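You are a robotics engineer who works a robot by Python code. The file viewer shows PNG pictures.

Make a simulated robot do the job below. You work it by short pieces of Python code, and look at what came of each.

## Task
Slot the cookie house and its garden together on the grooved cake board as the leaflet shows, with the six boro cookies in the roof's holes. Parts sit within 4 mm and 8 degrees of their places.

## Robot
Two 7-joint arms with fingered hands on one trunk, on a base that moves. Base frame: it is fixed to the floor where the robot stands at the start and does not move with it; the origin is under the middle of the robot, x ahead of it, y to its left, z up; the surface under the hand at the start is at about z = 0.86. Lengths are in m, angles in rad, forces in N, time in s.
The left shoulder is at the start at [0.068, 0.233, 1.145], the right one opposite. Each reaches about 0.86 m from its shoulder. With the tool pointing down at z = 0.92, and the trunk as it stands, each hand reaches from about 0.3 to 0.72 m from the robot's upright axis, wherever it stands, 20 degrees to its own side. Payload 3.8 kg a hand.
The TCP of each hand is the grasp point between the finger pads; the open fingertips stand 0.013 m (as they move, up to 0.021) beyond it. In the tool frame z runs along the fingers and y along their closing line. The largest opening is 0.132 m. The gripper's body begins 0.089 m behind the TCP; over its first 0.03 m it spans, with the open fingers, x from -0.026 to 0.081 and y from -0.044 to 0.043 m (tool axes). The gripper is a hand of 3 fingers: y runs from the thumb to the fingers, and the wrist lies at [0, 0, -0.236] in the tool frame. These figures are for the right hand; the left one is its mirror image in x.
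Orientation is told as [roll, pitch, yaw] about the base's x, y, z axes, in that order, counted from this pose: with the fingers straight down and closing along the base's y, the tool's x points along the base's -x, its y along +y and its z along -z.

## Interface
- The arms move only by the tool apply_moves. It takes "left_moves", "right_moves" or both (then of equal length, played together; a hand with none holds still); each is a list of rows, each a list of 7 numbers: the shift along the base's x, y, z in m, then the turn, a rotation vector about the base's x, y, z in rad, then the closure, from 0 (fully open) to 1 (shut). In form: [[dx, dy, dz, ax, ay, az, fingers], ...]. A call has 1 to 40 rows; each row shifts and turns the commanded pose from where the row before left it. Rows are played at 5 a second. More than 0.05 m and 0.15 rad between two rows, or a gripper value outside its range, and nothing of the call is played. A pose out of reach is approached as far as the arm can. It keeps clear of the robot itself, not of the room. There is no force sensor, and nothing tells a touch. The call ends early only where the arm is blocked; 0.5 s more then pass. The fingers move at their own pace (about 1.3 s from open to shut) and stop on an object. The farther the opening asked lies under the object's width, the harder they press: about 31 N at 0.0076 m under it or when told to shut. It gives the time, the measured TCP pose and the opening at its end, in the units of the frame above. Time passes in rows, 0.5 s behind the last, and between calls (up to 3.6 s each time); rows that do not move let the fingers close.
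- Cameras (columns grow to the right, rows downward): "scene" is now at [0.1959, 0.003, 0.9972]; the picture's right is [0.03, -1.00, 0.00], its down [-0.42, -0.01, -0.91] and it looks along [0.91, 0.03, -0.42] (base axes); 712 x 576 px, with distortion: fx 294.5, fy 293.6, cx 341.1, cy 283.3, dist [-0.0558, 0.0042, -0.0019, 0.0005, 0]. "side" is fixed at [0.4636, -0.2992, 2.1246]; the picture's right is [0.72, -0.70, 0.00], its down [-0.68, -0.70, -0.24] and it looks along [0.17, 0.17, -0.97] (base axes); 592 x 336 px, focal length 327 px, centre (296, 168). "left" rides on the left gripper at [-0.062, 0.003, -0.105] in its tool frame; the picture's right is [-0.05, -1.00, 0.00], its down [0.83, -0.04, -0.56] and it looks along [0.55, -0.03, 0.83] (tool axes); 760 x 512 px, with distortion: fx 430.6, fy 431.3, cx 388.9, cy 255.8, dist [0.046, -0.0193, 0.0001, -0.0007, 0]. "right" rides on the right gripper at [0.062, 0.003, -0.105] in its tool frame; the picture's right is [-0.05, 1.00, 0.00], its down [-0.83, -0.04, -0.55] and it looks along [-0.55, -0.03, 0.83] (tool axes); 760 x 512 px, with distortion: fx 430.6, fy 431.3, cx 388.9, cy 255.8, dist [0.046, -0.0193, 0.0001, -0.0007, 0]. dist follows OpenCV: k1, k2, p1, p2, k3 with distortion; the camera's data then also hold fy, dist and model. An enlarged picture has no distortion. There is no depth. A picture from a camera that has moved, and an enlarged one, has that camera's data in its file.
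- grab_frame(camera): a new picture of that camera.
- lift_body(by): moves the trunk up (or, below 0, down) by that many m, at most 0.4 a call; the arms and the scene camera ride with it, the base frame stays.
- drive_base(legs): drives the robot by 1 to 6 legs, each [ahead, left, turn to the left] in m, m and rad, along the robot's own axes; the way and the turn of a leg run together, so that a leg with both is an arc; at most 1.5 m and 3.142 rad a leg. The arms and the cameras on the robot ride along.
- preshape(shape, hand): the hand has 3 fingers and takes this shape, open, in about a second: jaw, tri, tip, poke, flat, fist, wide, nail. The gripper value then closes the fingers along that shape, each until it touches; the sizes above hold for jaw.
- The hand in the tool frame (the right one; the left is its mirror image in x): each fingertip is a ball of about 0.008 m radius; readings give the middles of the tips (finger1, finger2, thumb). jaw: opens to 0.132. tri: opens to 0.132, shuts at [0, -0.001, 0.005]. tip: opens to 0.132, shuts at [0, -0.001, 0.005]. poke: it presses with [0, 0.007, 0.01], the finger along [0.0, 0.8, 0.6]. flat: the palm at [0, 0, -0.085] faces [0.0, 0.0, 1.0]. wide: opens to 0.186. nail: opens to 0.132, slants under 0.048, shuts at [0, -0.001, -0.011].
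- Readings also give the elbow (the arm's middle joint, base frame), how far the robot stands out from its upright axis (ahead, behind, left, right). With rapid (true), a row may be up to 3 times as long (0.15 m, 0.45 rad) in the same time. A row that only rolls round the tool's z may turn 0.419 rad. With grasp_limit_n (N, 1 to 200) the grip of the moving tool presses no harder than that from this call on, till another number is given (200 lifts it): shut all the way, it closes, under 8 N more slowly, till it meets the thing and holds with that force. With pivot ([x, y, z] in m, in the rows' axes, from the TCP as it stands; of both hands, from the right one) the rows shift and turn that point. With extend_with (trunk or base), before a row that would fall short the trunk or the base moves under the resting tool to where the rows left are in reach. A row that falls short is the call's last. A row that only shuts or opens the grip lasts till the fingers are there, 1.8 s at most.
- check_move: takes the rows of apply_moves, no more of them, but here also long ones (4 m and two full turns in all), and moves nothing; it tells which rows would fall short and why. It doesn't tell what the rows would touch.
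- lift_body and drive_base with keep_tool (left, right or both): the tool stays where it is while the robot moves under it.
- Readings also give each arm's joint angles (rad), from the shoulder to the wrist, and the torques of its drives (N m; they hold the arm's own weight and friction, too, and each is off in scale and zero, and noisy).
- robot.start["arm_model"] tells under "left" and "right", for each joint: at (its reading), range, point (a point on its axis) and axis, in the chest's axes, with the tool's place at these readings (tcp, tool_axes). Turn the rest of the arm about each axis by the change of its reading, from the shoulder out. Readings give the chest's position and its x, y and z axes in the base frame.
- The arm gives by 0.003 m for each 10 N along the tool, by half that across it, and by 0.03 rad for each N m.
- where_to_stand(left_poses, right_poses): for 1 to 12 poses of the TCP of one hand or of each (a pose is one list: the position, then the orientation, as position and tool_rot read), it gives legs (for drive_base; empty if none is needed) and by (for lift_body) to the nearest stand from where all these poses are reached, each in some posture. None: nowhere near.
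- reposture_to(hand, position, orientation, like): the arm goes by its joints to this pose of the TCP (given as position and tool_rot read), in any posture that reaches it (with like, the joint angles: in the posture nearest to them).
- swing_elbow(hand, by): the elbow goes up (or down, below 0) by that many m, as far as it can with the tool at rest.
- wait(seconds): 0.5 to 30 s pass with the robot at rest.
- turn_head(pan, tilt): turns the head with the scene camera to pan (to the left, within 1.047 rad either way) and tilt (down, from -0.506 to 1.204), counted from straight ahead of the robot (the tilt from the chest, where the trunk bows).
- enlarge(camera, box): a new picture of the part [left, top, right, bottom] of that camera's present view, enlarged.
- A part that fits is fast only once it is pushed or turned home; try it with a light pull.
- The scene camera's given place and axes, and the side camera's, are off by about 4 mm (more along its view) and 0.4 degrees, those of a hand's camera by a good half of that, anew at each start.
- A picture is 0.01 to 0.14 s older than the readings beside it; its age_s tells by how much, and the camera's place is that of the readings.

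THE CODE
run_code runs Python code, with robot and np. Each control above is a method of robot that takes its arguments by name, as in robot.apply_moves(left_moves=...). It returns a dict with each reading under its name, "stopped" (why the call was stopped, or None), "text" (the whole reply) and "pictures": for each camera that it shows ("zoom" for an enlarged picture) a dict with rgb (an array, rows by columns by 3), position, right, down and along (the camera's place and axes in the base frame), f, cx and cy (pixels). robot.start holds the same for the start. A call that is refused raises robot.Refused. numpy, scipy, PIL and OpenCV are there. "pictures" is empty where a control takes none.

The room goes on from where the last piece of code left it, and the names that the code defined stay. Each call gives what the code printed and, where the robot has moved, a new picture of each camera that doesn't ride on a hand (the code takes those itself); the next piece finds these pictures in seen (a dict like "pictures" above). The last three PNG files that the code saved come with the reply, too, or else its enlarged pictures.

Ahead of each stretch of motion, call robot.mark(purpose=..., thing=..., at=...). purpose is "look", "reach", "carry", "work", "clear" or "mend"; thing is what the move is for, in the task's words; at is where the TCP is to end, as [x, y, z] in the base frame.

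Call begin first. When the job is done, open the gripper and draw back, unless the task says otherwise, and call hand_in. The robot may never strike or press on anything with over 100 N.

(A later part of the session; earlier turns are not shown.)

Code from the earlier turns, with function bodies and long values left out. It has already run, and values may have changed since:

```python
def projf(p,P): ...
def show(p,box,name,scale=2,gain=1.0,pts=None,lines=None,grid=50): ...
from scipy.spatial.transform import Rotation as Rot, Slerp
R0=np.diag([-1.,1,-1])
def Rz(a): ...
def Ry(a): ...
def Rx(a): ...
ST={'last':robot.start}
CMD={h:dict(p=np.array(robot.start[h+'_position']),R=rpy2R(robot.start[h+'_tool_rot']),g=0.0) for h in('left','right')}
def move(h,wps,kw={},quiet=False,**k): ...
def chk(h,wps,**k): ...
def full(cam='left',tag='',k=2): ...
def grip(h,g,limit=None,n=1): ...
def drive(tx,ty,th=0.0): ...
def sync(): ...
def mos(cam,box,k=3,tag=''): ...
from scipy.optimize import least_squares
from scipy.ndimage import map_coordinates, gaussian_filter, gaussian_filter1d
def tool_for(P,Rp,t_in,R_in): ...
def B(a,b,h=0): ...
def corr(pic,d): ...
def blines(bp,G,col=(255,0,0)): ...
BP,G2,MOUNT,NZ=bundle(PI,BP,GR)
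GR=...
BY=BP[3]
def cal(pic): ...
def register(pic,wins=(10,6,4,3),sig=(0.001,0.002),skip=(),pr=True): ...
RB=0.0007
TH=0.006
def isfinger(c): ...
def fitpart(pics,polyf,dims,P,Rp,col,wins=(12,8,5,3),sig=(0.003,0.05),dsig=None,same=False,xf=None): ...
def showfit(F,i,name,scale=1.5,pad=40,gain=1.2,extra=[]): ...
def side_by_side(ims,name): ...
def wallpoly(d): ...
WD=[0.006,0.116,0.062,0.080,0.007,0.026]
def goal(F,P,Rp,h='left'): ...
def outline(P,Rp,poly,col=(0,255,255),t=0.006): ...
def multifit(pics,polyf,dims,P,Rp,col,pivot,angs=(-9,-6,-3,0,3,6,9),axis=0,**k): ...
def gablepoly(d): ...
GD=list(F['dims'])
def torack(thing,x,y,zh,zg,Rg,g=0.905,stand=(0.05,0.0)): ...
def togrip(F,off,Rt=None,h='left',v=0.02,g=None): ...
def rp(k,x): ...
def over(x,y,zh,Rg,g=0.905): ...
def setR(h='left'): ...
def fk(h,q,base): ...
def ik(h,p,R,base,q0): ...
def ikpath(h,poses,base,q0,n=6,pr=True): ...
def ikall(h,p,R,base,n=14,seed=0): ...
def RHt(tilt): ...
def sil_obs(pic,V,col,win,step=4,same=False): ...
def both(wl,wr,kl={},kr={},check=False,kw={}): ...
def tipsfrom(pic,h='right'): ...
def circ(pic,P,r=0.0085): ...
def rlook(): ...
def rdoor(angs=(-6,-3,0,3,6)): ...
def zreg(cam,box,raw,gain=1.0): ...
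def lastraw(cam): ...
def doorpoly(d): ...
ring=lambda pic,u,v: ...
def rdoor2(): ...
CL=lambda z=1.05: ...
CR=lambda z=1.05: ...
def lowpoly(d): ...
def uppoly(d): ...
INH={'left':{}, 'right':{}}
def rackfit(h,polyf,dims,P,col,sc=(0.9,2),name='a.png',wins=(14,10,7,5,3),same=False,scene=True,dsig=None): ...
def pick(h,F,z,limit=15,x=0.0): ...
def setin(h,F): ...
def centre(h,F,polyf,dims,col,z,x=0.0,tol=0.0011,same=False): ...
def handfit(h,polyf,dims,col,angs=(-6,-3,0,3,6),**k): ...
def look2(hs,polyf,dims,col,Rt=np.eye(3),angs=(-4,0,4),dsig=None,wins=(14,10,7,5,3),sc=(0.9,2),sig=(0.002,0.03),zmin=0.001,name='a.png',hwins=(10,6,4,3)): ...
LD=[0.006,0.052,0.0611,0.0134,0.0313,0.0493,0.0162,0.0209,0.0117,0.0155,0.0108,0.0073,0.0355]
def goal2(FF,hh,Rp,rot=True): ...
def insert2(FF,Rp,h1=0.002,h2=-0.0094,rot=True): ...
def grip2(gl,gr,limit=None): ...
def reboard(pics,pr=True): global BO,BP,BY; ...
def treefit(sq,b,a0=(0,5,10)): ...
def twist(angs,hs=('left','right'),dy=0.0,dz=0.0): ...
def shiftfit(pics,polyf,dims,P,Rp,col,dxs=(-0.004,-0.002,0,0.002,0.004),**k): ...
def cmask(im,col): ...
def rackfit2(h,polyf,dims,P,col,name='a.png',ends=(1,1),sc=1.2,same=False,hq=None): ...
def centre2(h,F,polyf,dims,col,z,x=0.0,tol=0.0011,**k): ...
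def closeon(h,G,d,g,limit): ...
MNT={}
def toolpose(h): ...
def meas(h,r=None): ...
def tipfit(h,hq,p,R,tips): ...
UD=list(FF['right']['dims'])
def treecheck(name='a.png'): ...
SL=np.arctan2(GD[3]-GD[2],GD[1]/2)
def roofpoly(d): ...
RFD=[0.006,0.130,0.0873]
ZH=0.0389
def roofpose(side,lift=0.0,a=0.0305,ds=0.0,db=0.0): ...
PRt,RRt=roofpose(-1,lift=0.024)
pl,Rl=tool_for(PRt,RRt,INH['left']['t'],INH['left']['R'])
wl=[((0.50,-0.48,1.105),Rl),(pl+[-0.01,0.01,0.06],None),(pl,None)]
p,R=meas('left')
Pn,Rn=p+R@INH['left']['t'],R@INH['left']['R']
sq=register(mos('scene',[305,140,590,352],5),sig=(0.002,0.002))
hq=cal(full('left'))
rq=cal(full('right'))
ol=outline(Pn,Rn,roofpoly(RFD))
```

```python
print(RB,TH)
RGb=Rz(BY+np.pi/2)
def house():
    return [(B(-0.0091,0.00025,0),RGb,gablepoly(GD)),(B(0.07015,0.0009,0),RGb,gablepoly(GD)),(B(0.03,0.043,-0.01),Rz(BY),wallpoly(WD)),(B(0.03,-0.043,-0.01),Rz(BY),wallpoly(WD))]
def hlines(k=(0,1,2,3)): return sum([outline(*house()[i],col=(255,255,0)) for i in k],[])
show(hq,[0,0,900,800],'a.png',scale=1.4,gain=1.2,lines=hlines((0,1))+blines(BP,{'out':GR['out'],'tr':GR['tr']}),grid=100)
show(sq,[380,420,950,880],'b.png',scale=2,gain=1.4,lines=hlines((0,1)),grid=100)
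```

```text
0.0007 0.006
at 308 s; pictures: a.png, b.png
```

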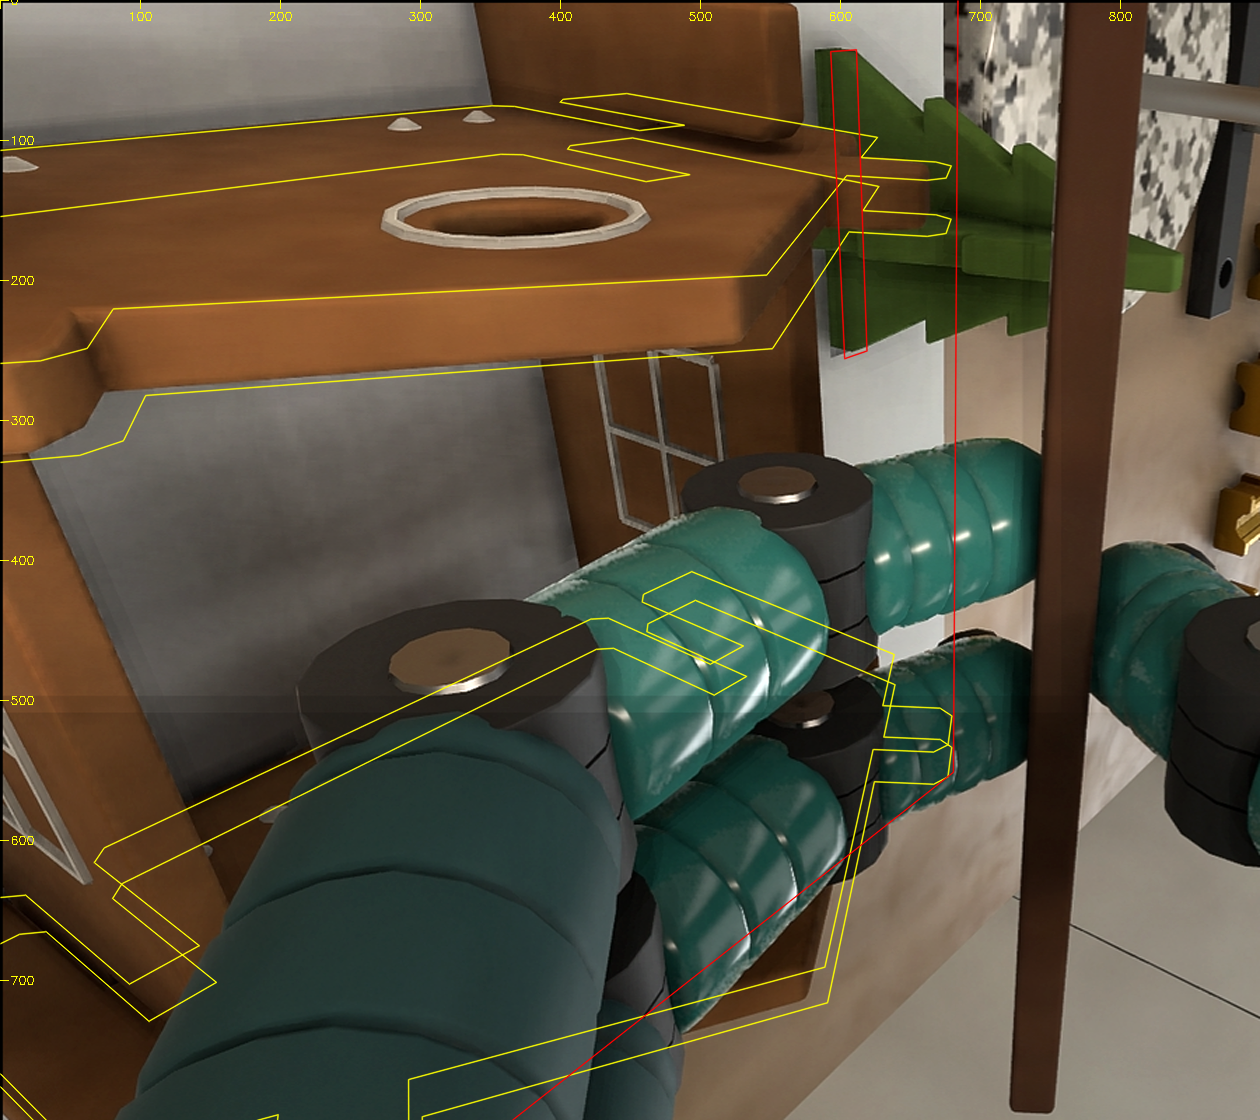

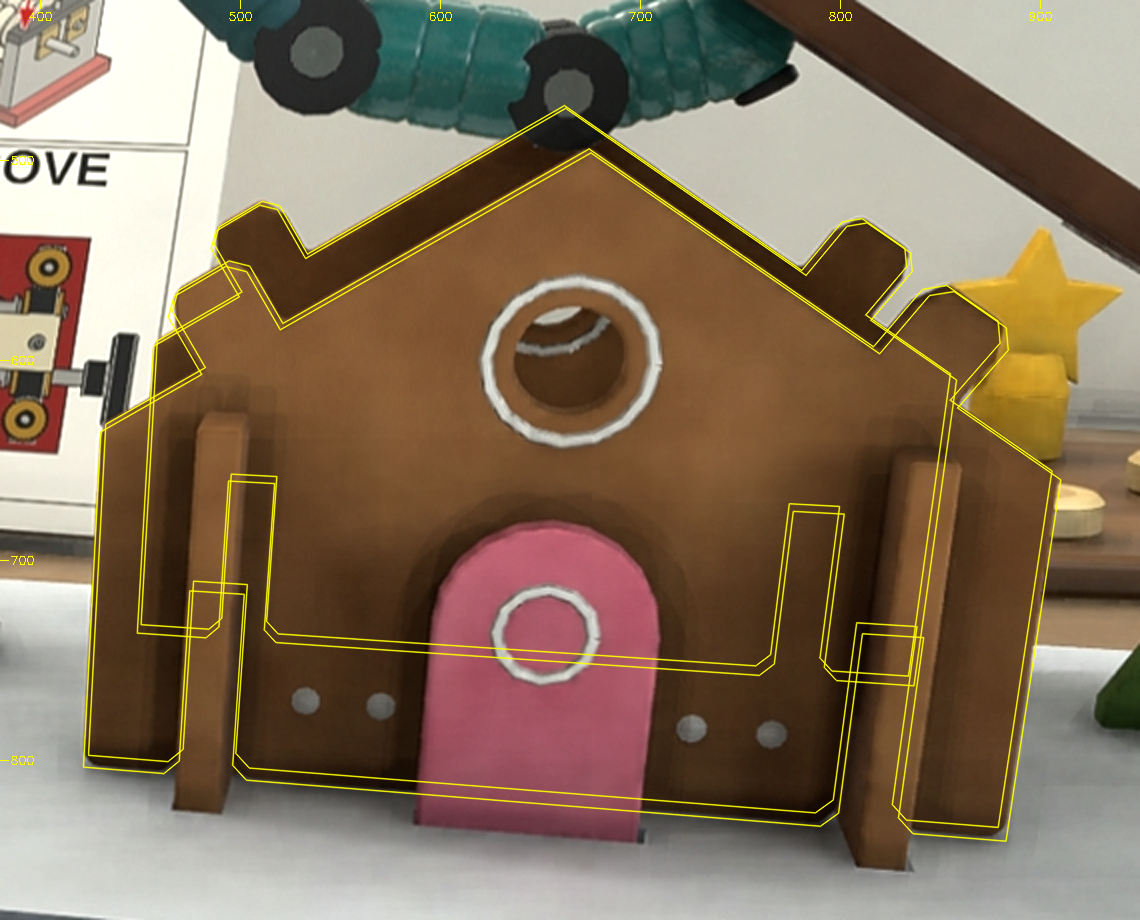

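```python
def segobs(pic,segs,win,step=8,thr=3):
    im=pic.get('sm')
    if im is None: im=gaussian_filter(pic['rgb'].astype(np.float32),(0.7,0.7,0));pic['sm']=im
    H,W=im.shape[:2];off=np.arange(-win-2,win+2.01,0.25);O=[]
    for k,(A,Bq) in enumerate(segs):
        ua,ub=projf(pic,np.array([A,Bq]));L=np.linalg.norm(ub-ua);t=(ub-ua)/L;nn=np.array([-t[1],t[0]]);n=int(np.clip(L/step,3,25))
        for s in (np.arange(n)+.5)/n:
            c=projf(pic,A+(Bq-A)*s)[0]
            if not(win+4<c[0]<W-win-4 and win+4<c[1]<H-win-4): continue
            xy=c+off[:,None]*nn;pr=np.stack([map_coordinates(im[...,q],[xy[:,1],xy[:,0]],order=1) for q in range(3)],1)
            g=np.linalg.norm(gaussian_filter1d(pr,2,axis=0,order=1)*4,axis=1);q=g[6:-6].argmax()+6
            if g[q]<thr or not(g[q]>=g[q-1] and g[q]>=g[q+1]): continue
            e=c+(off[q]+0.125*(g[q-1]-g[q+1])/(g[q-1]-2*g[q]+g[q+1]-1e-9))*nn
            if any(isfinger(im[int(round((e+z*nn)[1])),int(round((e+z*nn)[0]))]) for z in(-3,3)): continue
            O.append((k,*e))
    return np.array(O).reshape(-1,3)
def segres(pic,segs,O):
    S=np.array(segs)[O[:,0].astype(int)];ua,ub=projf(pic,S[:,0]),projf(pic,S[:,1]);t=ub-ua;t/=np.linalg.norm(t,axis=1,keepdims=True)
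    return (O[:,1]-ua[:,0])*-t[:,1]+(O[:,2]-ua[:,1])*t[:,0]
def segreg(pic,segs,d0=np.zeros(6),wins=(12,8,5,3),sig=(0.002,0.005)):
    d=np.array(d0,float);S_=np.repeat(sig,3)
    for w in wins:
        O=segobs(corr(pic,d),segs,w);s=least_squares(lambda y:np.r_[segres(corr(pic,y*S_),segs,O)/max(0.7,w/5),y],d/S_,loss='soft_l1');d=s.x*S_
    q=corr(pic,d);res=segres(q,segs,O);print('segreg',(d*1000).round(1),'sd',(np.sqrt(np.diag(np.linalg.inv(s.jac.T@s.jac)))*S_*1000).round(1),[(k,int((O[:,0]==k).sum()),round(float(np.median(res[O[:,0]==k])),1)) for k in range(len(segs)) if (O[:,0]==k).any()]);return q
def gp(i,s,side,face_,n=0.0):
    """point on gable i's slope, s from the apex, on face -1 (near) / +1 (far)"""
    a,b=[(-0.0091,0.00025),(0.07015,0.0009)][i];return B(a+face_*0.0028,b+side*(s*np.cos(SL)+(n-0.0002)*np.sin(SL)),GD[3]-s*np.sin(SL)+(n-0.0002)*np.cos(SL))
SEG=[(gp(1,0.003,1,-1),gp(1,0.042,1,-1)),(B(0.07315,-0.033,0),B(0.07315,0.03,0)),(B(0.074,-0.04,0),B(0.086,-0.04,0)),(B(0.022,-0.04,0),B(0.044,-0.04,0)),
 (B(0.02,-0.14,0),B(0.09,-0.14,0)),(gp(0,0.002,1,-1),gp(0,0.012,1,-1)),(B(0.01,0.0402,0.0518),B(0.05,0.0402,0.0518)),(gp(0,0.003,-1,-1),gp(0,0.018,-1,-1)),
 (gp(1,0.0465,-1,-1,0.0109)+[0.001,0,0],gp(1,0.0465,-1,1,0.0109)-[0.001,0,0]),(B(0.025,-0.0458,0.0518),B(0.05,-0.0458,0.0518))]
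hq2=segreg(hq,SEG,d0=[0.0018,0.0003,0,0,0,0])
show(hq2,[0,0,900,800],'a.png',scale=1.4,gain=1.2,lines=hlines((0,1))+[(np.array(s),(0,255,0)) for s in SEG],grid=100)
```

```text
segreg [ 3.  -0.   0.4 -1.7 -1.8  3.8] sd [0.1 0.1 0.1 0.5 0.9 0.6] [(0, 25, -0.0), (1, 18, -0.0), (2, 8, 0.3), (3, 2, -0.3), (4, 3, 1.0), (5, 7, 0.3), (6, 14, -0.2), (7, 7, 1.4), (8, 2, 0.0), (9, 10, -0.7)]
at 308 s; pictures: a.png
```

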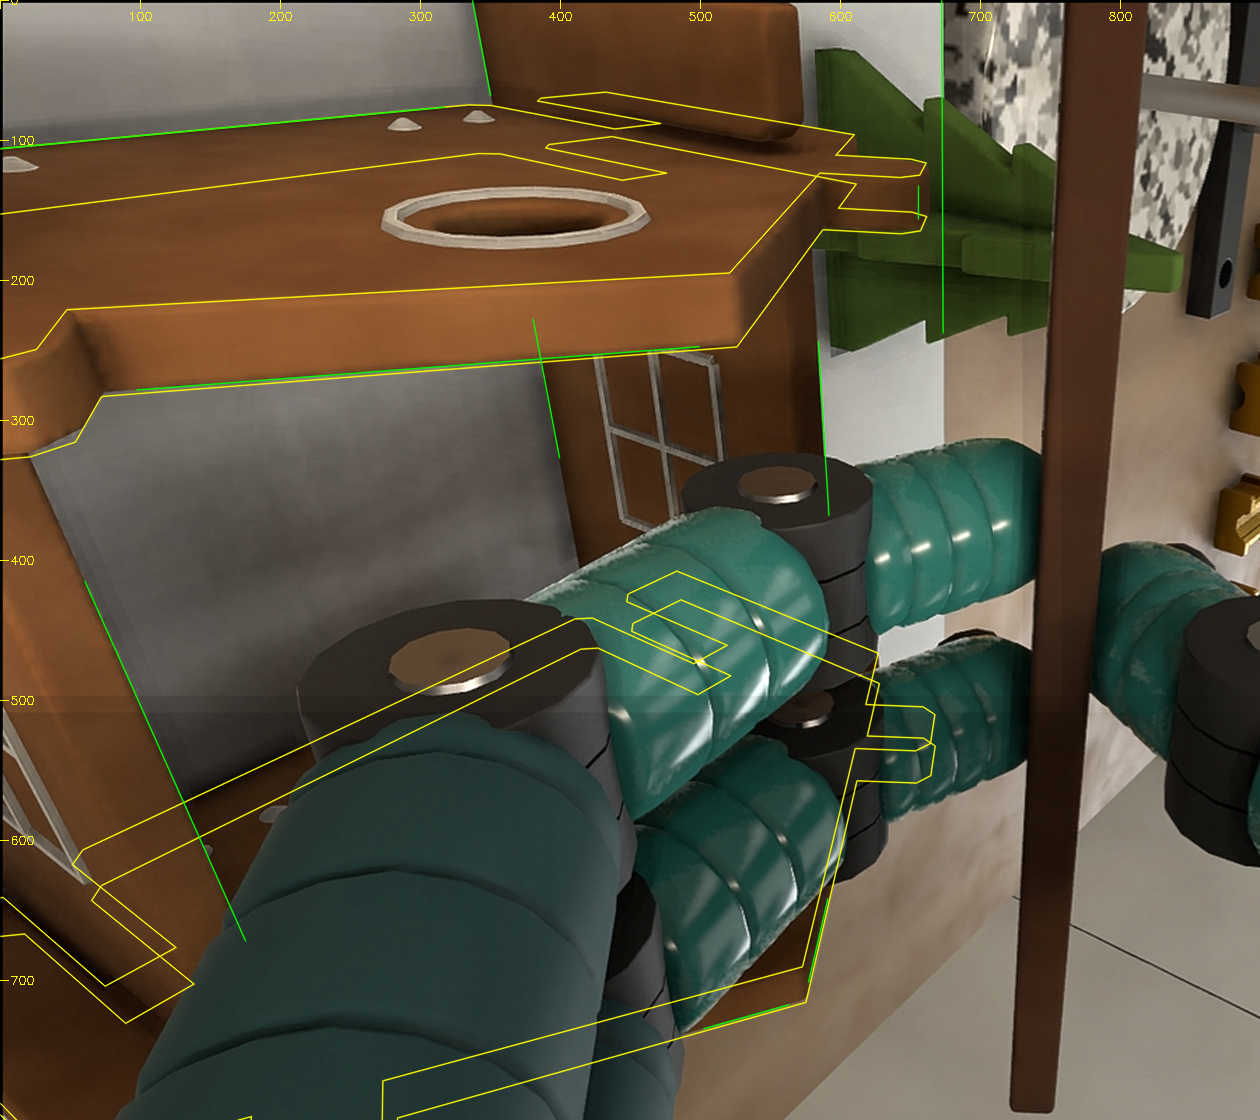

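```python
def roofrel(F,side):
    P0,R0_=roofpose(side);t=R0_.T@(F['P']-P0);s=-side*1.0
    holes=[R0_.T@(F['P']+F['R']@[x,0,ZH]-(P0+R0_@[x,0,ZH])) for x in(-0.04,0.04)]
    N=R0_[:,1]*np.sign(R0_[2,1]);k=np.sign(R0_[2,1])
    print('holes off (X, lift, up-slope) mm:',[(h*[1,k,1]*1000).round(2) for h in holes],'rot deg (about X, Y, Z of the roof)',np.degrees(Rot.from_matrix(R0_.T@F['R']).as_rotvec()).round(2),'Ysign',k)
    print(' corner lifts',[round(float(N@(F['P']+F['R']@[x,0,z]-P0))*1000,1) for x,z in((-.065,0),(.065,0),(-.065,.0873),(.065,.0873))])
for q in(hq2,sq): q['zmin']=None
Nn=RRt[:,1]*np.sign(RRt[2,1])
F=multifit([hq2,sq],roofpoly,RFD,Pn+Nn*0.002+RRt[:,2]*0.003,Rn,'dark',p,angs=(-2,0,2),axis=0,wins=(14,10,7,5,3),sig=(0.003,0.04))
roofrel(F,-1)
side_by_side([showfit(F,0,None,1.0,gain=1.5),showfit(F,1,None,2.2,gain=1.5)],'a.png')
```

```text
start 0 fit n [13, 49] med [0.24, 0.16] sd [3.43 0.77 0.3  0.86 3.56 6.79]
holes off (X, lift, up-slope) mm: [array([ 1.16, 25.6 ,  1.49]), array([ 1.14, 26.15,  3.36])] rot deg (about X, Y, Z of the roof) [-0.89 -1.34 -0.41] Ysign -1.0
 corner lifts [26.0, 26.9, 24.7, 25.6]
at 308 s; pictures: a.png
```

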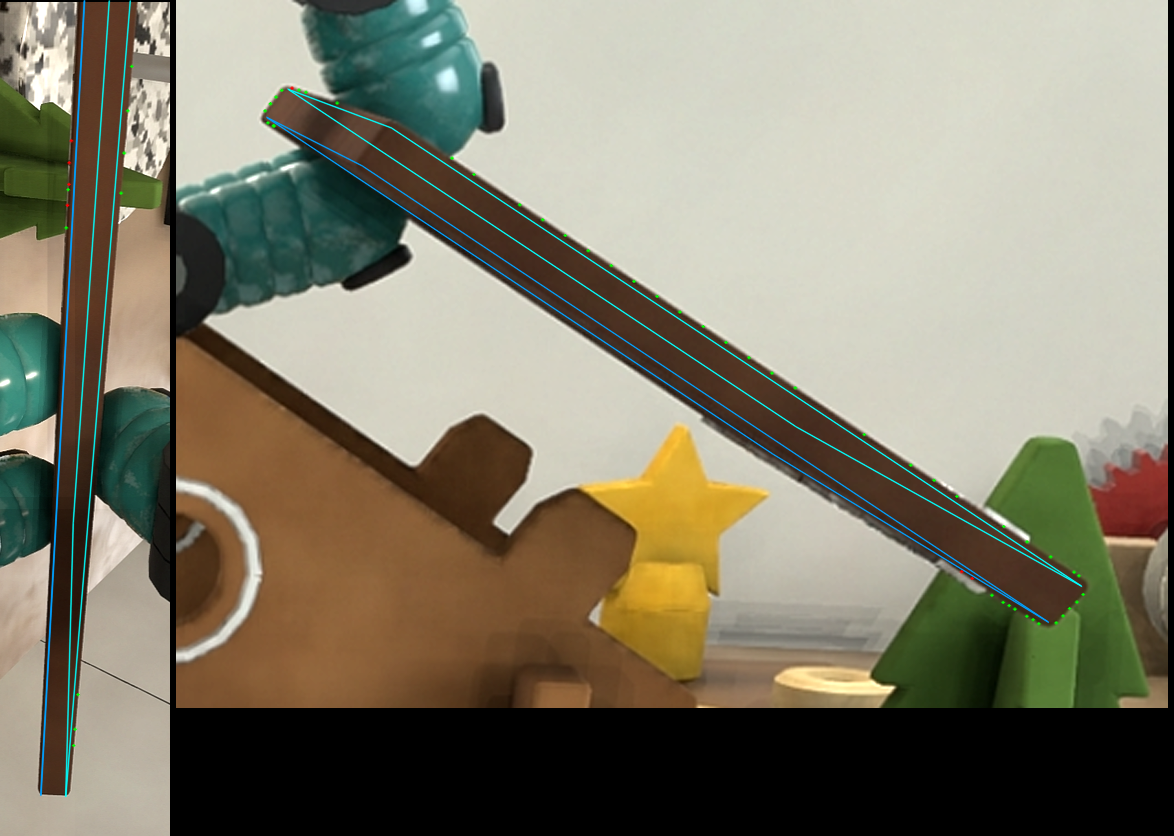

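```python
def partfit(items,P,Rp,wins=(8,5,3),sig=(0.003,0.04),step=5):
    """items: (pic, segments in the part's frame)"""
    S_=np.repeat(sig,3);x=np.zeros(6)
    W=lambda x,S:[P+x[:3]+np.array(s)@(Rot.from_rotvec(x[3:]).as_matrix()@Rp).T for s in S]
    for w in wins:
        O=[segobs(q,W(x,S),w,step) for q,S in items]
        s=least_squares(lambda y:np.concatenate([segres(q,W(y*S_,S),o)/max(0.5,w/6) for (q,S),o in zip(items,O) if len(o)]+[y]),x/S_,loss='soft_l1');x=s.x*S_
    res=[segres(q,W(x,S),o) if len(o) else np.zeros(0) for (q,S),o in zip(items,O)]
    print('sd',(np.sqrt(np.diag(np.linalg.inv(s.jac.T@s.jac)))*S_*1000).round(2))
    for (q,S),o,r_ in zip(items,O,res): print('  ',[(k,int((o[:,0]==k).sum()),round(float(np.median(r_[o[:,0]==k])),1)) for k in range(len(S)) if (o[:,0]==k).any()])
    return dict(P=P+x[:3],R=Rot.from_rotvec(x[3:]).as_matrix()@Rp,W=[W(x,S) for q,S in items],O=O)
H_=0.0873;e=0.00012
# scene: Y=-1 is the upper face here
ss=[[(-.065,-.002,H_-e),(-.065,.002,H_-e)],[(.065,-.002,H_-e),(.065,.002,H_-e)],[(-.0648,-.002,e),(-.0648,.002,e)],[(-.0645,-.003,.03),(-.0645,-.003,.078)],[(-.0645,-.003,.001),(-.0645,-.003,.005)],[(-.0645,.003,.001),(-.0645,.003,.005)],[(.0645,.003,.025),(.0645,.003,.068)],[(.03,-.003,H_-.0007),(.064,-.003,H_-.0007)],[(.04,.003,H_-.0007),(.064,.003,H_-.0007)]]
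sl=[[(-.065+e,-.002,H_-0.0003),(-.065+e,.002,H_-0.0003)],[(-.063,.003,H_-.0007),(-.02,.003,H_-.0007)],[(-.063,-.003,H_-.0007),(-.02,-.003,H_-.0007)],[(.03,.003,H_-.0007),(.055,.003,H_-.0007)],[(.03,-.003,H_-.0007),(.055,-.003,H_-.0007)]]
F2=partfit([(sq,ss),(hq2,sl)],F['P'],F['R'],wins=(6,4,3));roofrel(F2,-1)
side_by_side([show(sq,[690,360,830,470],None,5,2.0,lines=[(w,(0,255,0)) for w in F2['W'][0]],grid=0),show(hq2,[700,720,800,820],None,5,1.6,lines=[(w,(0,255,0)) for w in F2['W'][1]],grid=0)],'a.png')
```

```text
sd [0.1  0.05 0.05 0.46 0.65 1.06]
   [(0, 3, 2.0), (1, 3, 0.2), (2, 3, -0.5), (3, 25, 0.0), (4, 3, 0.2), (5, 3, 0.5), (6, 20, -0.3), (7, 3, -0.9), (8, 3, -0.9)]
   [(0, 4, 0.1), (1, 25, 0.2), (2, 25, -0.3), (3, 25, -0.1), (4, 25, 0.0)]
holes off (X, lift, up-slope) mm: [array([ 2.3 , 25.59,  1.3 ]), array([ 2.28, 26.1 ,  3.31])] rot deg (about X, Y, Z of the roof) [-0.79 -1.43 -0.37] Ysign -1.0
 corner lifts [26.0, 26.8, 24.8, 25.6]
at 308 s; pictures: a.png
```

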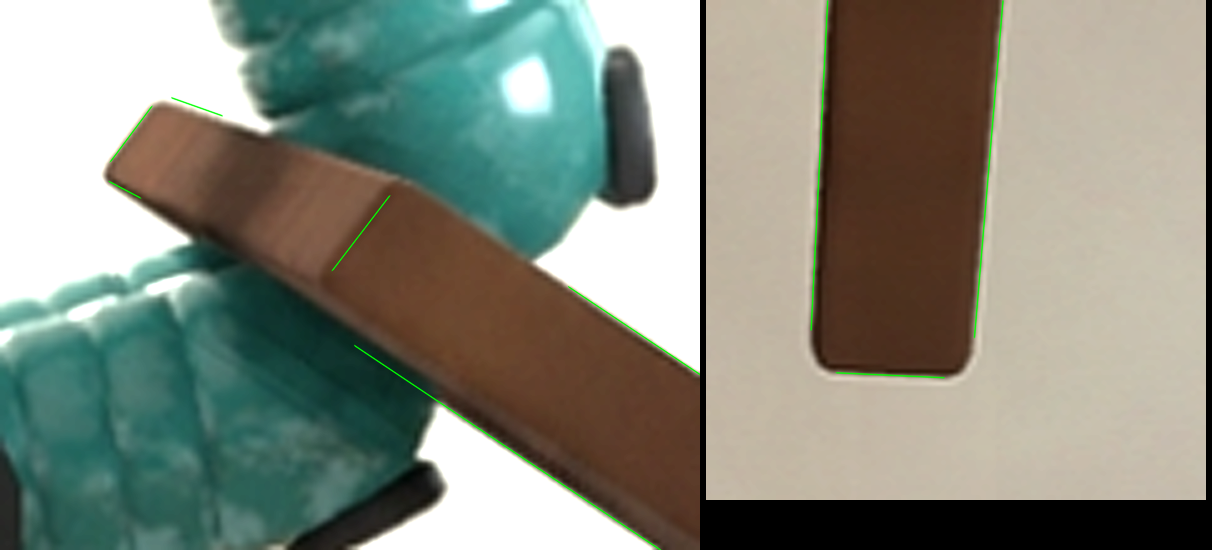

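```python
_roofpose=roofpose
def roofpose(side,lift=0.0,ds=0.0):
    P,R=_roofpose(side,lift,ds=ds,db=0.0006);C=B(0.0305,0.0006,0);Q=Rz(np.radians(0.4));return C+Q@(P-C),Q@R
setin('left',F2)
g=goal(F2,*roofpose(-1,0.012));print(g[0]-CMD['left']['p'])
robot.mark(purpose='carry',thing='first roof piece',at=goal(F2,*roofpose(-1,0.0))[0].tolist())
r=move('left',[g],v=0.005,w=0.02)
def lookL(P,Rp,d0=[0.003,0,0.0004,-0.0017,-0.0018,0.0038],ss=ss,sl=sl,wins=(8,5,3)):
    sq=register(mos('scene',[305,140,590,352],5),sig=(0.002,0.002));hq=segreg(cal(full('left')),SEG,d0=d0)
    F=partfit([(sq,ss),(hq,sl)],P,Rp,wins=wins);roofrel(F,-1)
    side_by_side([show(sq,[650,360,1120,720],None,2,1.6,lines=[(w,(0,255,0)) for w in F['W'][0]],grid=0),show(hq,[500,0,900,820],None,0.9,1.4,lines=[(w,(0,255,0)) for w in F['W'][1]]+hlines((0,1)),grid=0)],'a.png')
    F['pics']=[sq,hq];return F
F3=lookL(*roofpose(-1,0.012))
```

```text
[-0.0008  0.0059 -0.0125]
t 309.2 stopped None base [-0.049, -0.5588, -0.003]
left [ 0.593  -0.5932  0.9821] [-0.983, 0.008, -0.061] w 0.0012 err mm [ 0.1 -1.1  0.6] rot [ 0.001 -0.007  0.003] elbow [0.3359, -0.2705, 1.1031] q [1.7, 0.625, -1.038, 0.826, -0.876, 1.216, -1.241]
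reg scene [-0.1 -0.   0.2  0.1 -0.1 -0.1] 237 0.06
segreg [ 3.4  0.5 -0.2 -3.2 -2.6  4. ] sd [0.1 0.1 0.1 0.6 0.8 0.7] [(0, 23, 0.0), (1, 22, 0.0), (2, 7, 0.0), (4, 16, 0.3), (5, 7, 0.3), (6, 3, -0.4), (7, 7, 1.2), (8, 2, 3.6), (9, 9, -1.2)]
sd [0.11 0.05 0.05 0.58 0.54 0.84]
   [(0, 3, 0.4), (1, 3, 0.0), (2, 1, -2.8), (3, 25, 0.3), (4, 3, -0.1), (5, 3, -0.3), (7, 3, -1.0), (8, 3, -0.7)]
   [(0, 4, 0.0), (1, 25, 0.2), (2, 25, -0.3), (3, 25, 0.4), (4, 25, -0.1)]
holes off (X, lift, up-slope) mm: [array([ 0.88, 11.53,  0.39]), array([ 0.88, 12.11,  0.58])] rot deg (about X, Y, Z of the roof) [-0.16 -0.14 -0.42] Ysign -1.0
 corner lifts [11.5, 12.4, 11.2, 12.2]
at 309 s; pictures: scene, side, a.png
```

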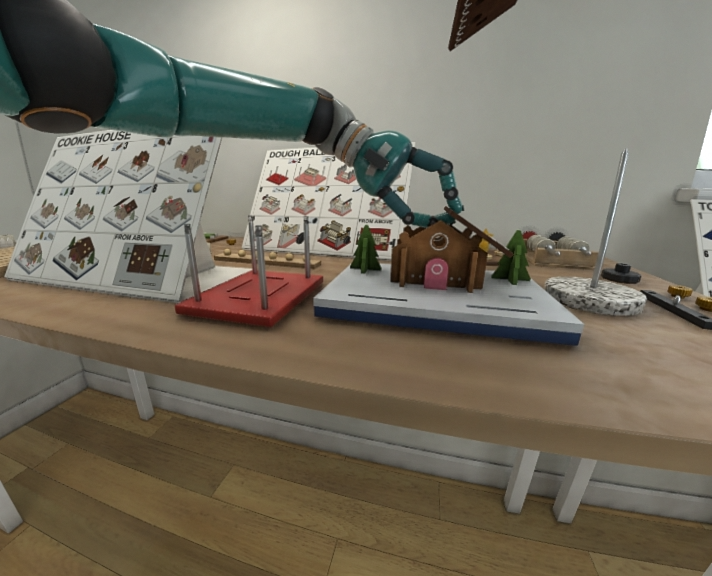

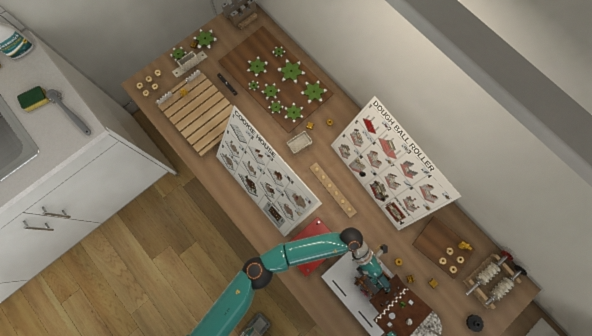

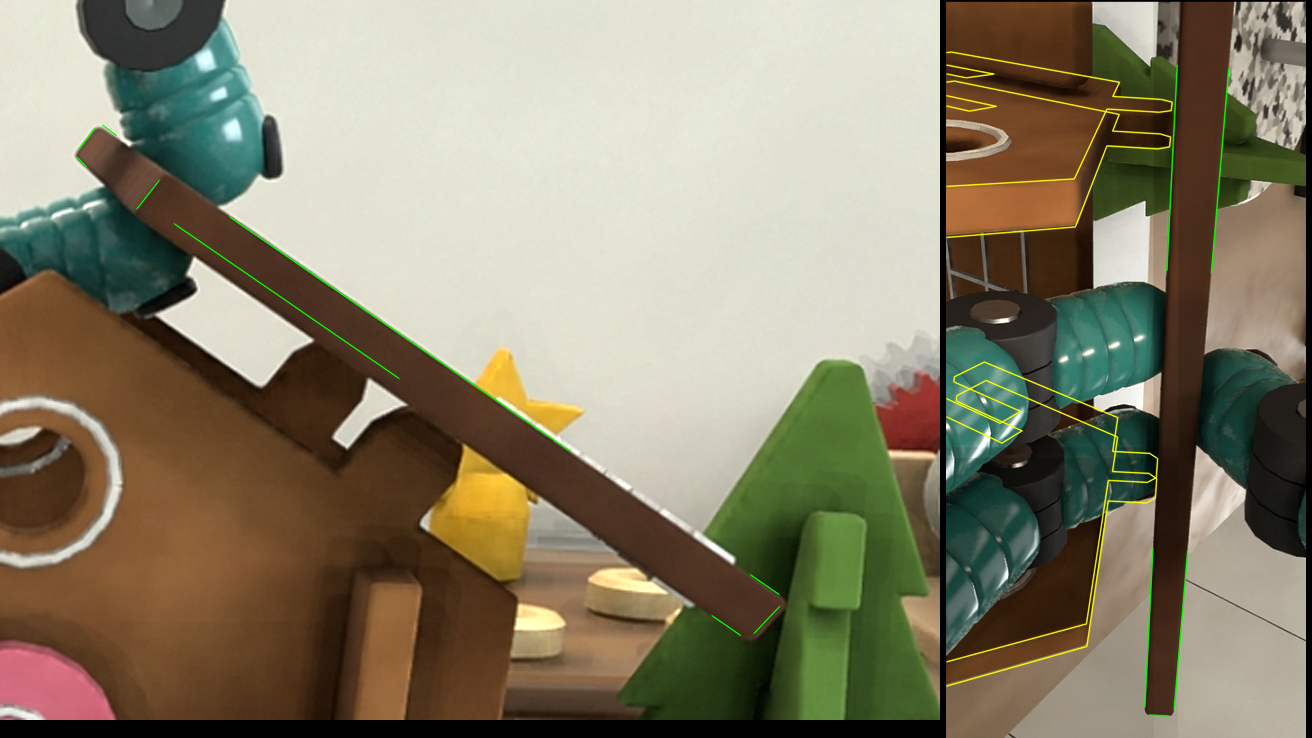

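```python
g1=goal(F3,*roofpose(-1,0.0105));g2=goal(F3,*roofpose(-1,0.0006))
r=move('left',[g1,g2],v=0.003,w=0.01,blend=0.0005)
ss2=[ss[i] for i in (0,1,2,3,4,5)]
F4=lookL(*roofpose(-1,0.0006),ss=ss2)
```

```text
t 310.7 stopped None base [-0.049, -0.5588, -0.003]
left [ 0.5932 -0.5877  0.9732] [-0.988, 0.016, -0.062] w 0.0014 err mm [ 0.8 -1.3  1.3] rot [-0.006 -0.006  0.   ] elbow [0.3356, -0.2694, 1.0995] q [1.684, 0.625, -1.037, 0.82, -0.873, 1.22, -1.255]
reg scene [ 0.2  0.   0.1  0.2 -0.1 -0. ] 236 0.06
segreg [-3.4  1.9 -0.2  7.8 27.9 12.5] sd [0.2 0.1 0.1 0.7 1.2 0.7] [(0, 22, 0.0), (1, 20, 0.1), (2, 6, 0.9), (3, 1, 2.7), (4, 19, 0.0), (5, 7, -0.4), (7, 3, 0.1), (9, 6, -1.9)]
sd [0.09 0.12 0.19 2.52 0.67 1.  ]
   [(0, 2, 1.9), (1, 3, -0.0), (2, 3, -0.5), (3, 17, 1.6), (5, 2, -4.2)]
   [(0, 4, 0.1), (1, 22, -0.1), (2, 25, -0.4), (3, 10, -0.3), (4, 6, 1.8)]
holes off (X, lift, up-slope) mm: [array([-1.39,  1.74, -0.8 ]), array([-1.39,  2.28, -0.86])] rot deg (about X, Y, Z of the roof) [-2.23  0.05 -0.39] Ysign -1.0
 corner lifts [3.1, 4.0, -0.3, 0.6]
at 311 s; pictures: scene, side, a.png
```

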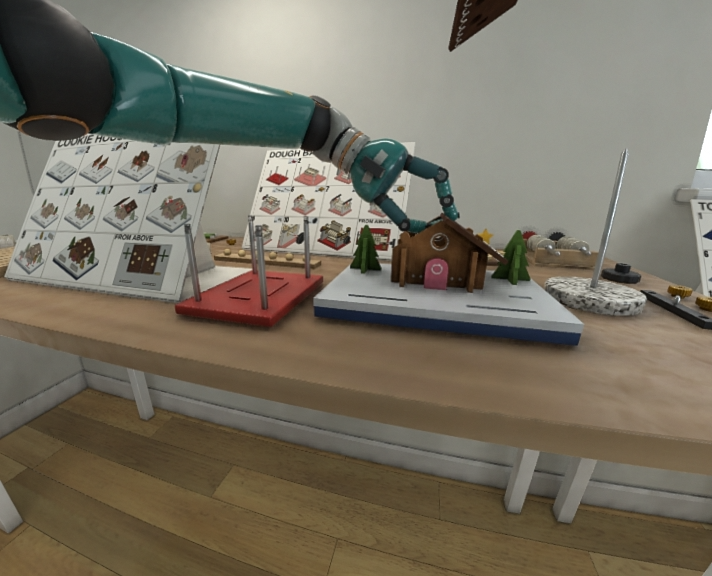

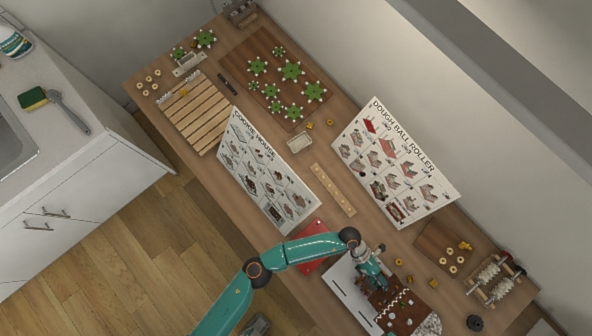

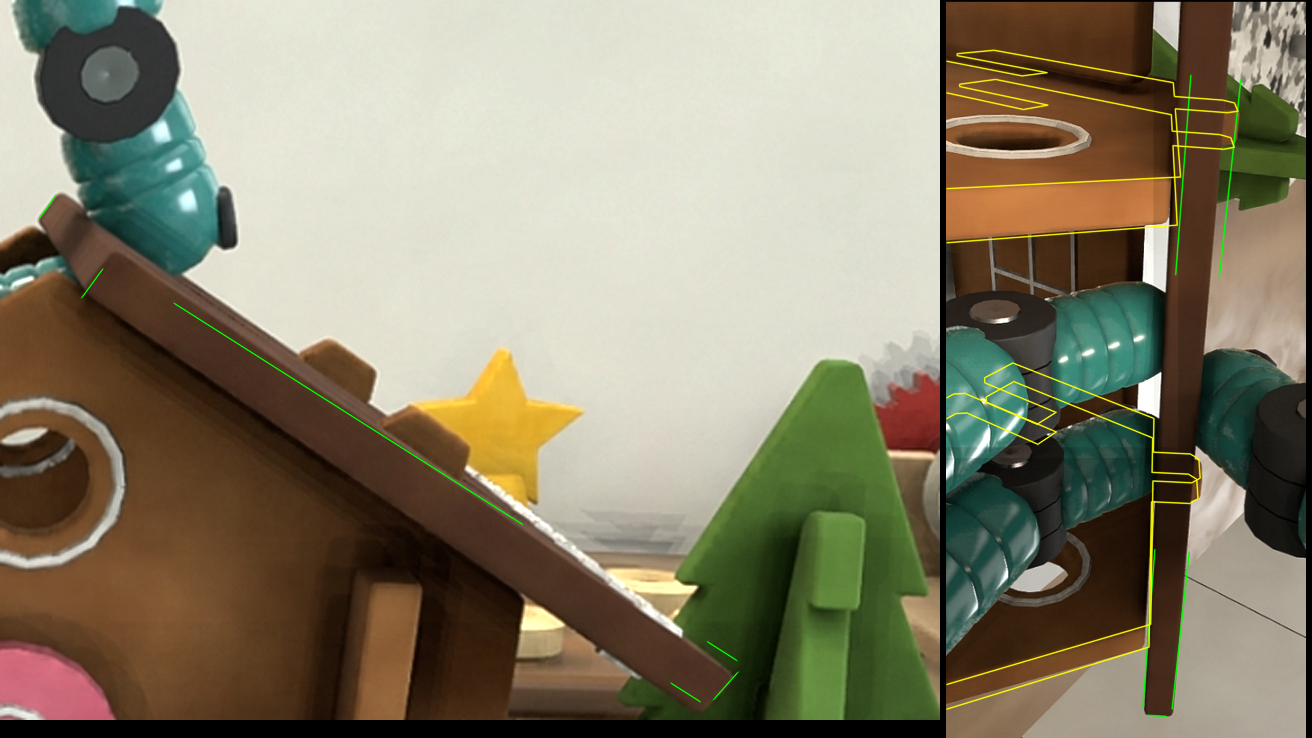

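```python
def vcam(h,p,R,k=1):
    M=R@MNT[h][1];return dict(position=p+R@MNT[h][0],right=M[:,0],down=M[:,1],along=M[:,2],f=430*k,cx=388.9*k,cy=255.8*k,rgb=np.zeros((512*k,760*k,3),np.uint8))
pw=np.array([0.60,-0.435,1.09]);Rw=Ry(-0.22)@Rx(-0.68)@R0
vq=vcam('left',pw,Rw)
tips=np.array([[0.012,0.074,0.005],[-0.012,0.074,0.005],[0,-0.075,0.004]])
show(vq,[0,0,760,512],'a.png',1.2,lines=hlines()+blines(BP,GR)+outline(*roofpose(1,0.012),roofpoly(RFD))+outline(*roofpose(-1),roofpoly(RFD))+sum([circ(vq,pw+Rw@t) for t in tips],[]))
U=roofpose(-1)[1][:,2];p0=CMD['left']['p']
wl=[(p0+U*0.027,None),(p0+U*0.045+[0,0,0.035],None),(pw,Rw)]
base=ST['last']['robot x, y, heading']
ikpath('left',[(w[0],w[1] if w[1] is not None else CMD['left']['R']) for w in wl],base,ST['last']['left_joint angles'])
PL,RL2=roofpose(1,0.026);pr_,Rr_=tool_for(PL,RL2,INH['right']['t'],INH['right']['R']);print(pr_)
wr=[((0.50,-0.61,1.08),Rr_),(pr_+[-0.005,-0.01,0.04],None),(pr_,None)]
ikpath('right',[(w[0],Rr_) for w in wr],base,ST['last']['right_joint angles'])
_=chk('left',wl)
```

```text
err 0.0000 q [ 1.7   0.67 -1.03  0.82 -0.86  1.27 -1.24] margin 0.74 elbow [ 0.334 -0.252  1.104] wrist [ 0.609 -0.368  1.118]
  err 0.0000 q [ 1.76  0.71 -1.01  0.82 -0.85  1.33 -1.2 ] margin 0.68 elbow [ 0.333 -0.244  1.127] wrist [ 0.61  -0.353  1.163]
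  err 0.0000 q [ 1.87  1.02 -1.08  1.11 -1.06  1.33 -1.11] margin 0.68 elbow [ 0.298 -0.167  1.188] wrist [ 0.56  -0.286  1.269]
[ 0.5299 -0.5349  0.9846]
  err 0.0000 q [ 2.14  0.81 -1.79  2.3   0.18 -1.81 -1.63] margin 0.20 elbow [ 0.318 -0.874  1.23 ] wrist [ 0.264 -0.614  1.091]
  err 0.0000 q [ 2.03  0.57 -1.79  2.03  0.12 -1.8  -1.62] margin 0.21 elbow [ 0.339 -0.808  1.178] wrist [ 0.289 -0.549  1.036]
  err 0.0000 q [ 1.95  0.5  -1.82  1.94  0.05 -1.79 -1.6 ] margin 0.22 elbow [ 0.342 -0.795  1.144] wrist [ 0.294 -0.539  0.996]
8 every row is in reach
left fingertips at the last pose, as now bent (base frame): [[0.614, -0.432, 1.085], [0.59, -0.433, 1.078], [0.599, -0.445, 1.092]]
at 311 s; pictures: scene, side, a.png
```

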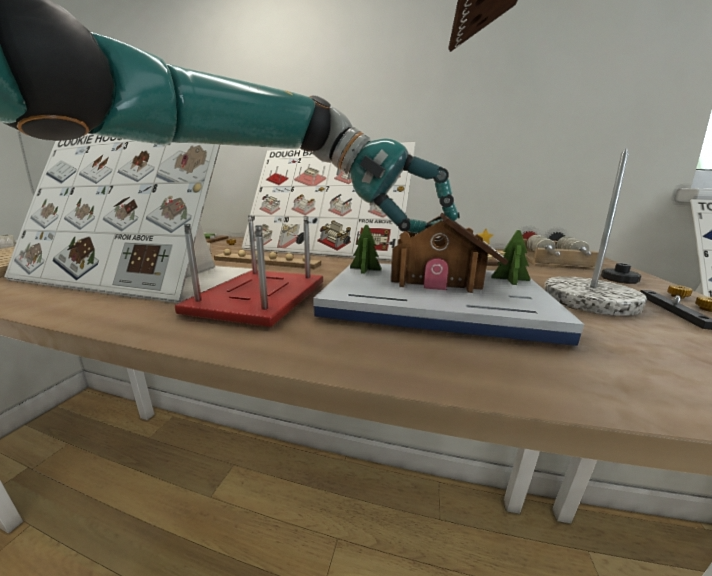

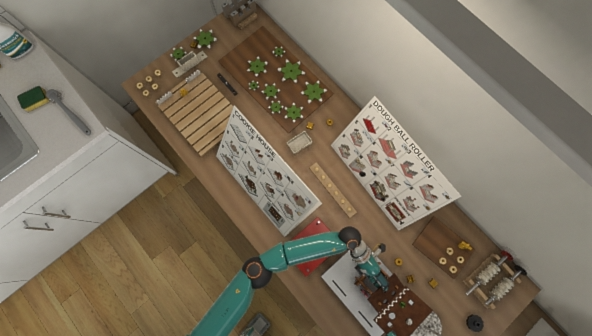

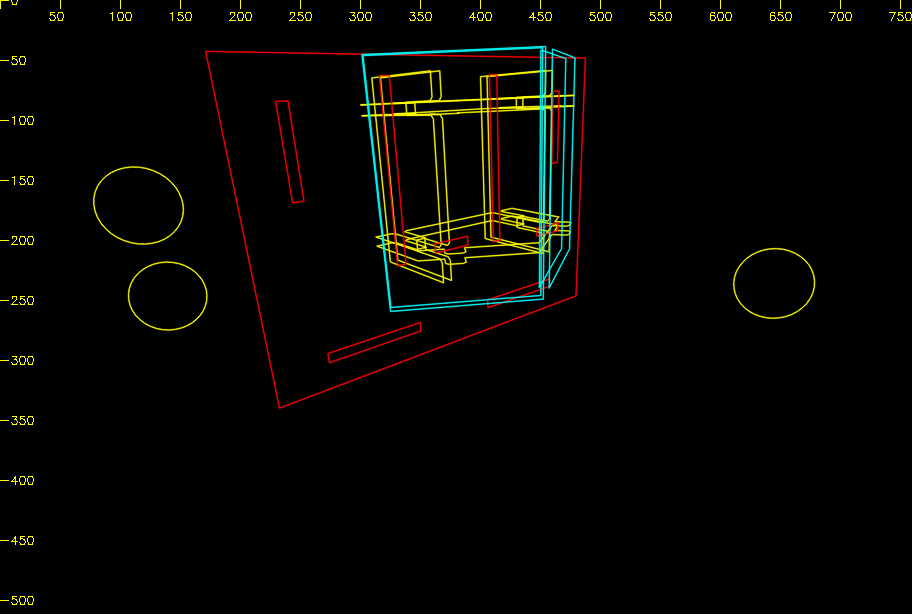

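```python
robot.mark(purpose='clear',thing='first roof piece',at=pw.tolist())
r=grip('left',0.86)
wl=[(p0+U*0.028,None),(p0+U*0.046+[0,0,0.035],None),(pw,Rw)]
r=move('left',wl,v=0.018,w=0.08,blend=0.008,g=0.3,gspan=(0.65,1))
sq=register(mos('scene',[305,140,590,352],5),sig=(0.002,0.002));hq=register(full('left'),sig=(0.003,0.004))
ol=outline(*roofpose(-1),roofpoly(RFD))
show(sq,[380,380,1120,880],'a.png',scale=1.6,gain=1.4,lines=ol,grid=100)
show(hq,[200,0,1200,800],'b.png',scale=1.2,gain=1.2,lines=ol+blines(BP,GR)+hlines((0,1)),grid=100)
```

```text
t 311.9 stopped None base [-0.049, -0.5588, -0.003]
left [ 0.5931 -0.5878  0.9732] [-0.989, 0.018, -0.062] w 0.0174 err mm [ 0.7 -1.4  1.3] rot [-0.007 -0.004  0.   ] elbow [0.3356, -0.2694, 1.0995] q [1.684, 0.625, -1.037, 0.82, -0.873, 1.22, -1.253]
[[-0.0123, 0.0173, 0.0053], [0.0122, 0.0161, 0.0051], [0.0003, -0.0182, 0.0047]]
t 315.2 stopped None base [-0.049, -0.5588, -0.003]
left [ 0.6007 -0.4361  1.0901] [-0.681, -0.227, 0.003] w 0.0871 err mm [ 0.7 -1.1  0.1] rot [-0.001 -0.007  0.003] elbow [0.2961, -0.1648, 1.196] q [1.887, 1.038, -1.119, 1.127, -1.033, 1.302, -1.121]
reg scene [ 0.1  0.   0.1  0.4 -0.2  0. ] 240 0.06
reg left [ 2.  -1.   0.8 -0.9 -1.1 -0.6] 188 0.06
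at 315 s; pictures: scene, side, a.png, b.png
```

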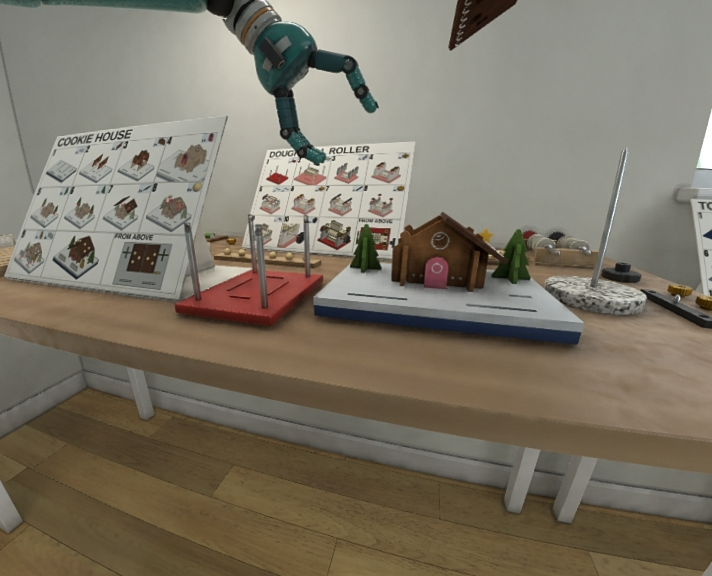

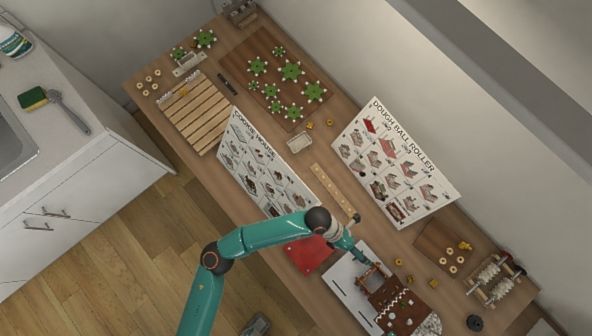

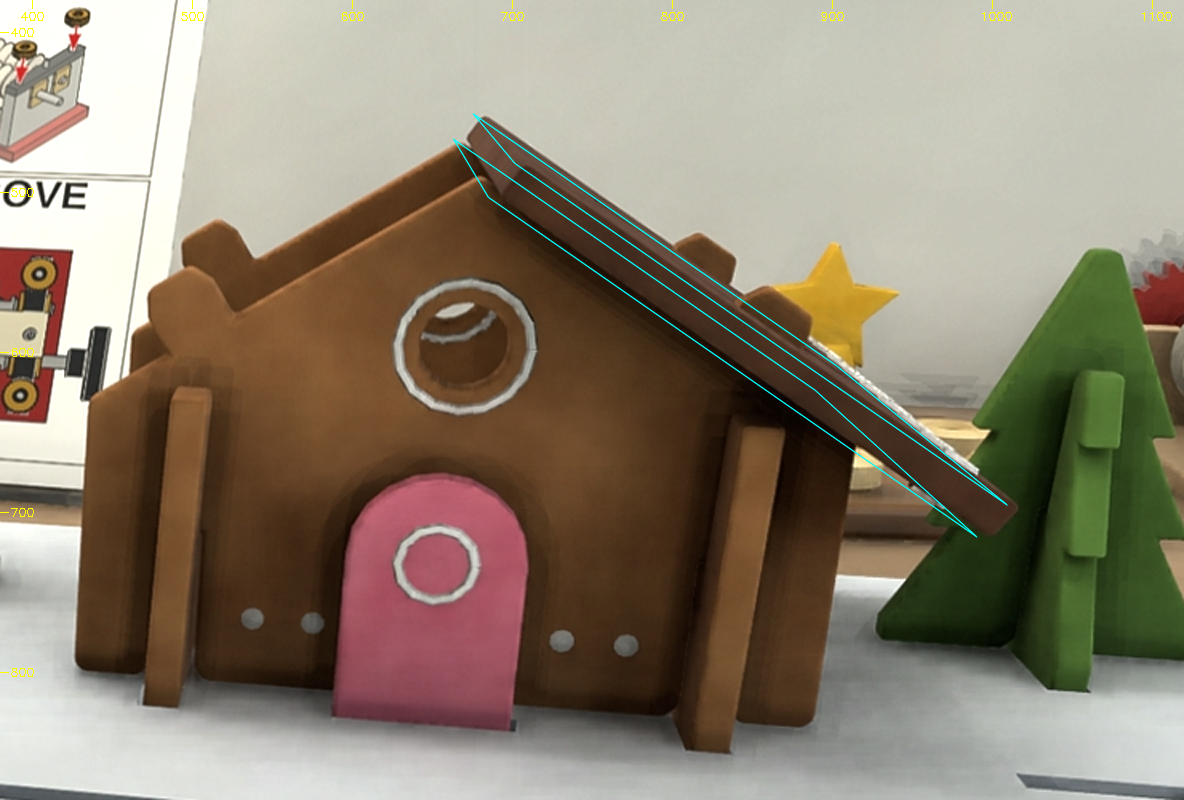

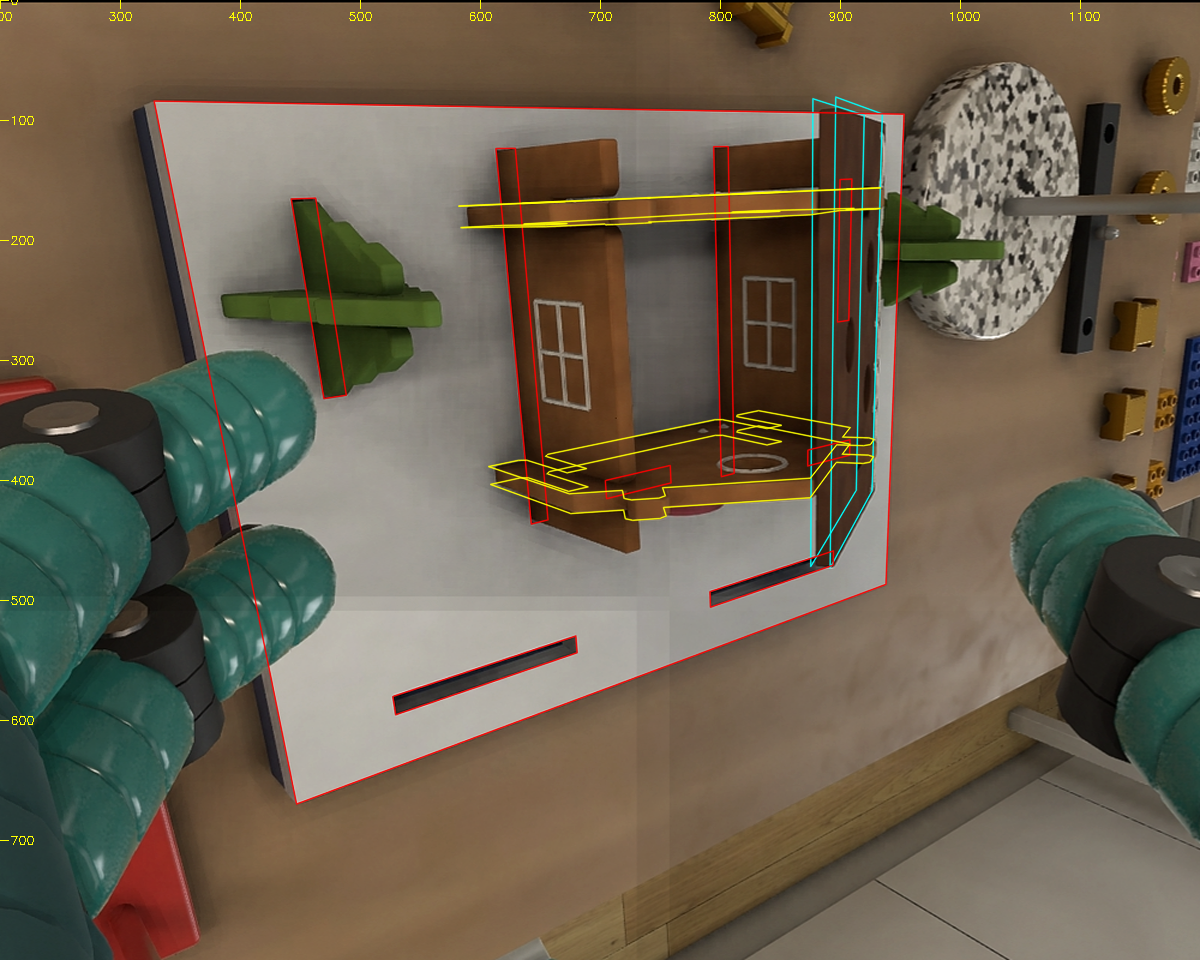

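```python
for q in(hq,sq): q['zmin']=None
FA=fitpart([hq,sq],roofpoly,RFD,*roofpose(-1,0.001,0.001),'dark',wins=(8,5,3),dsig=[1e-7,0.002,0.001],same=True);roofrel(FA,-1);print(FA['dims'])
a=show(sq,[640,430,1040,740],None,scale=3,gain=2.6,grid=0,lines=[(np.array([gp(0,0.0,-1,-1),gp(0,0.071,-1,-1)]),(255,255,0))])
b=show(hq,[840,60,980,500],None,scale=2.2,gain=2.2,grid=0,lines=outline(FA['P'],FA['R'],roofpoly(FA['dims'])))
side_by_side([a,b],'a.png')
```

```text
fit n [91, 94] med [0.45, 0.49] sd [0.14 0.11 0.09 0.82 1.23 1.64]
holes off (X, lift, up-slope) mm: [array([-1.63,  0.65, -1.74]), array([-1.63,  0.73, -1.84])] rot deg (about X, Y, Z of the roof) [ 0.67  0.07 -0.06] Ysign -1.0
 corner lifts [0.2, 0.3, 1.2, 1.3]
[0.006  0.1282 0.0877]
at 315 s; pictures: a.png
```

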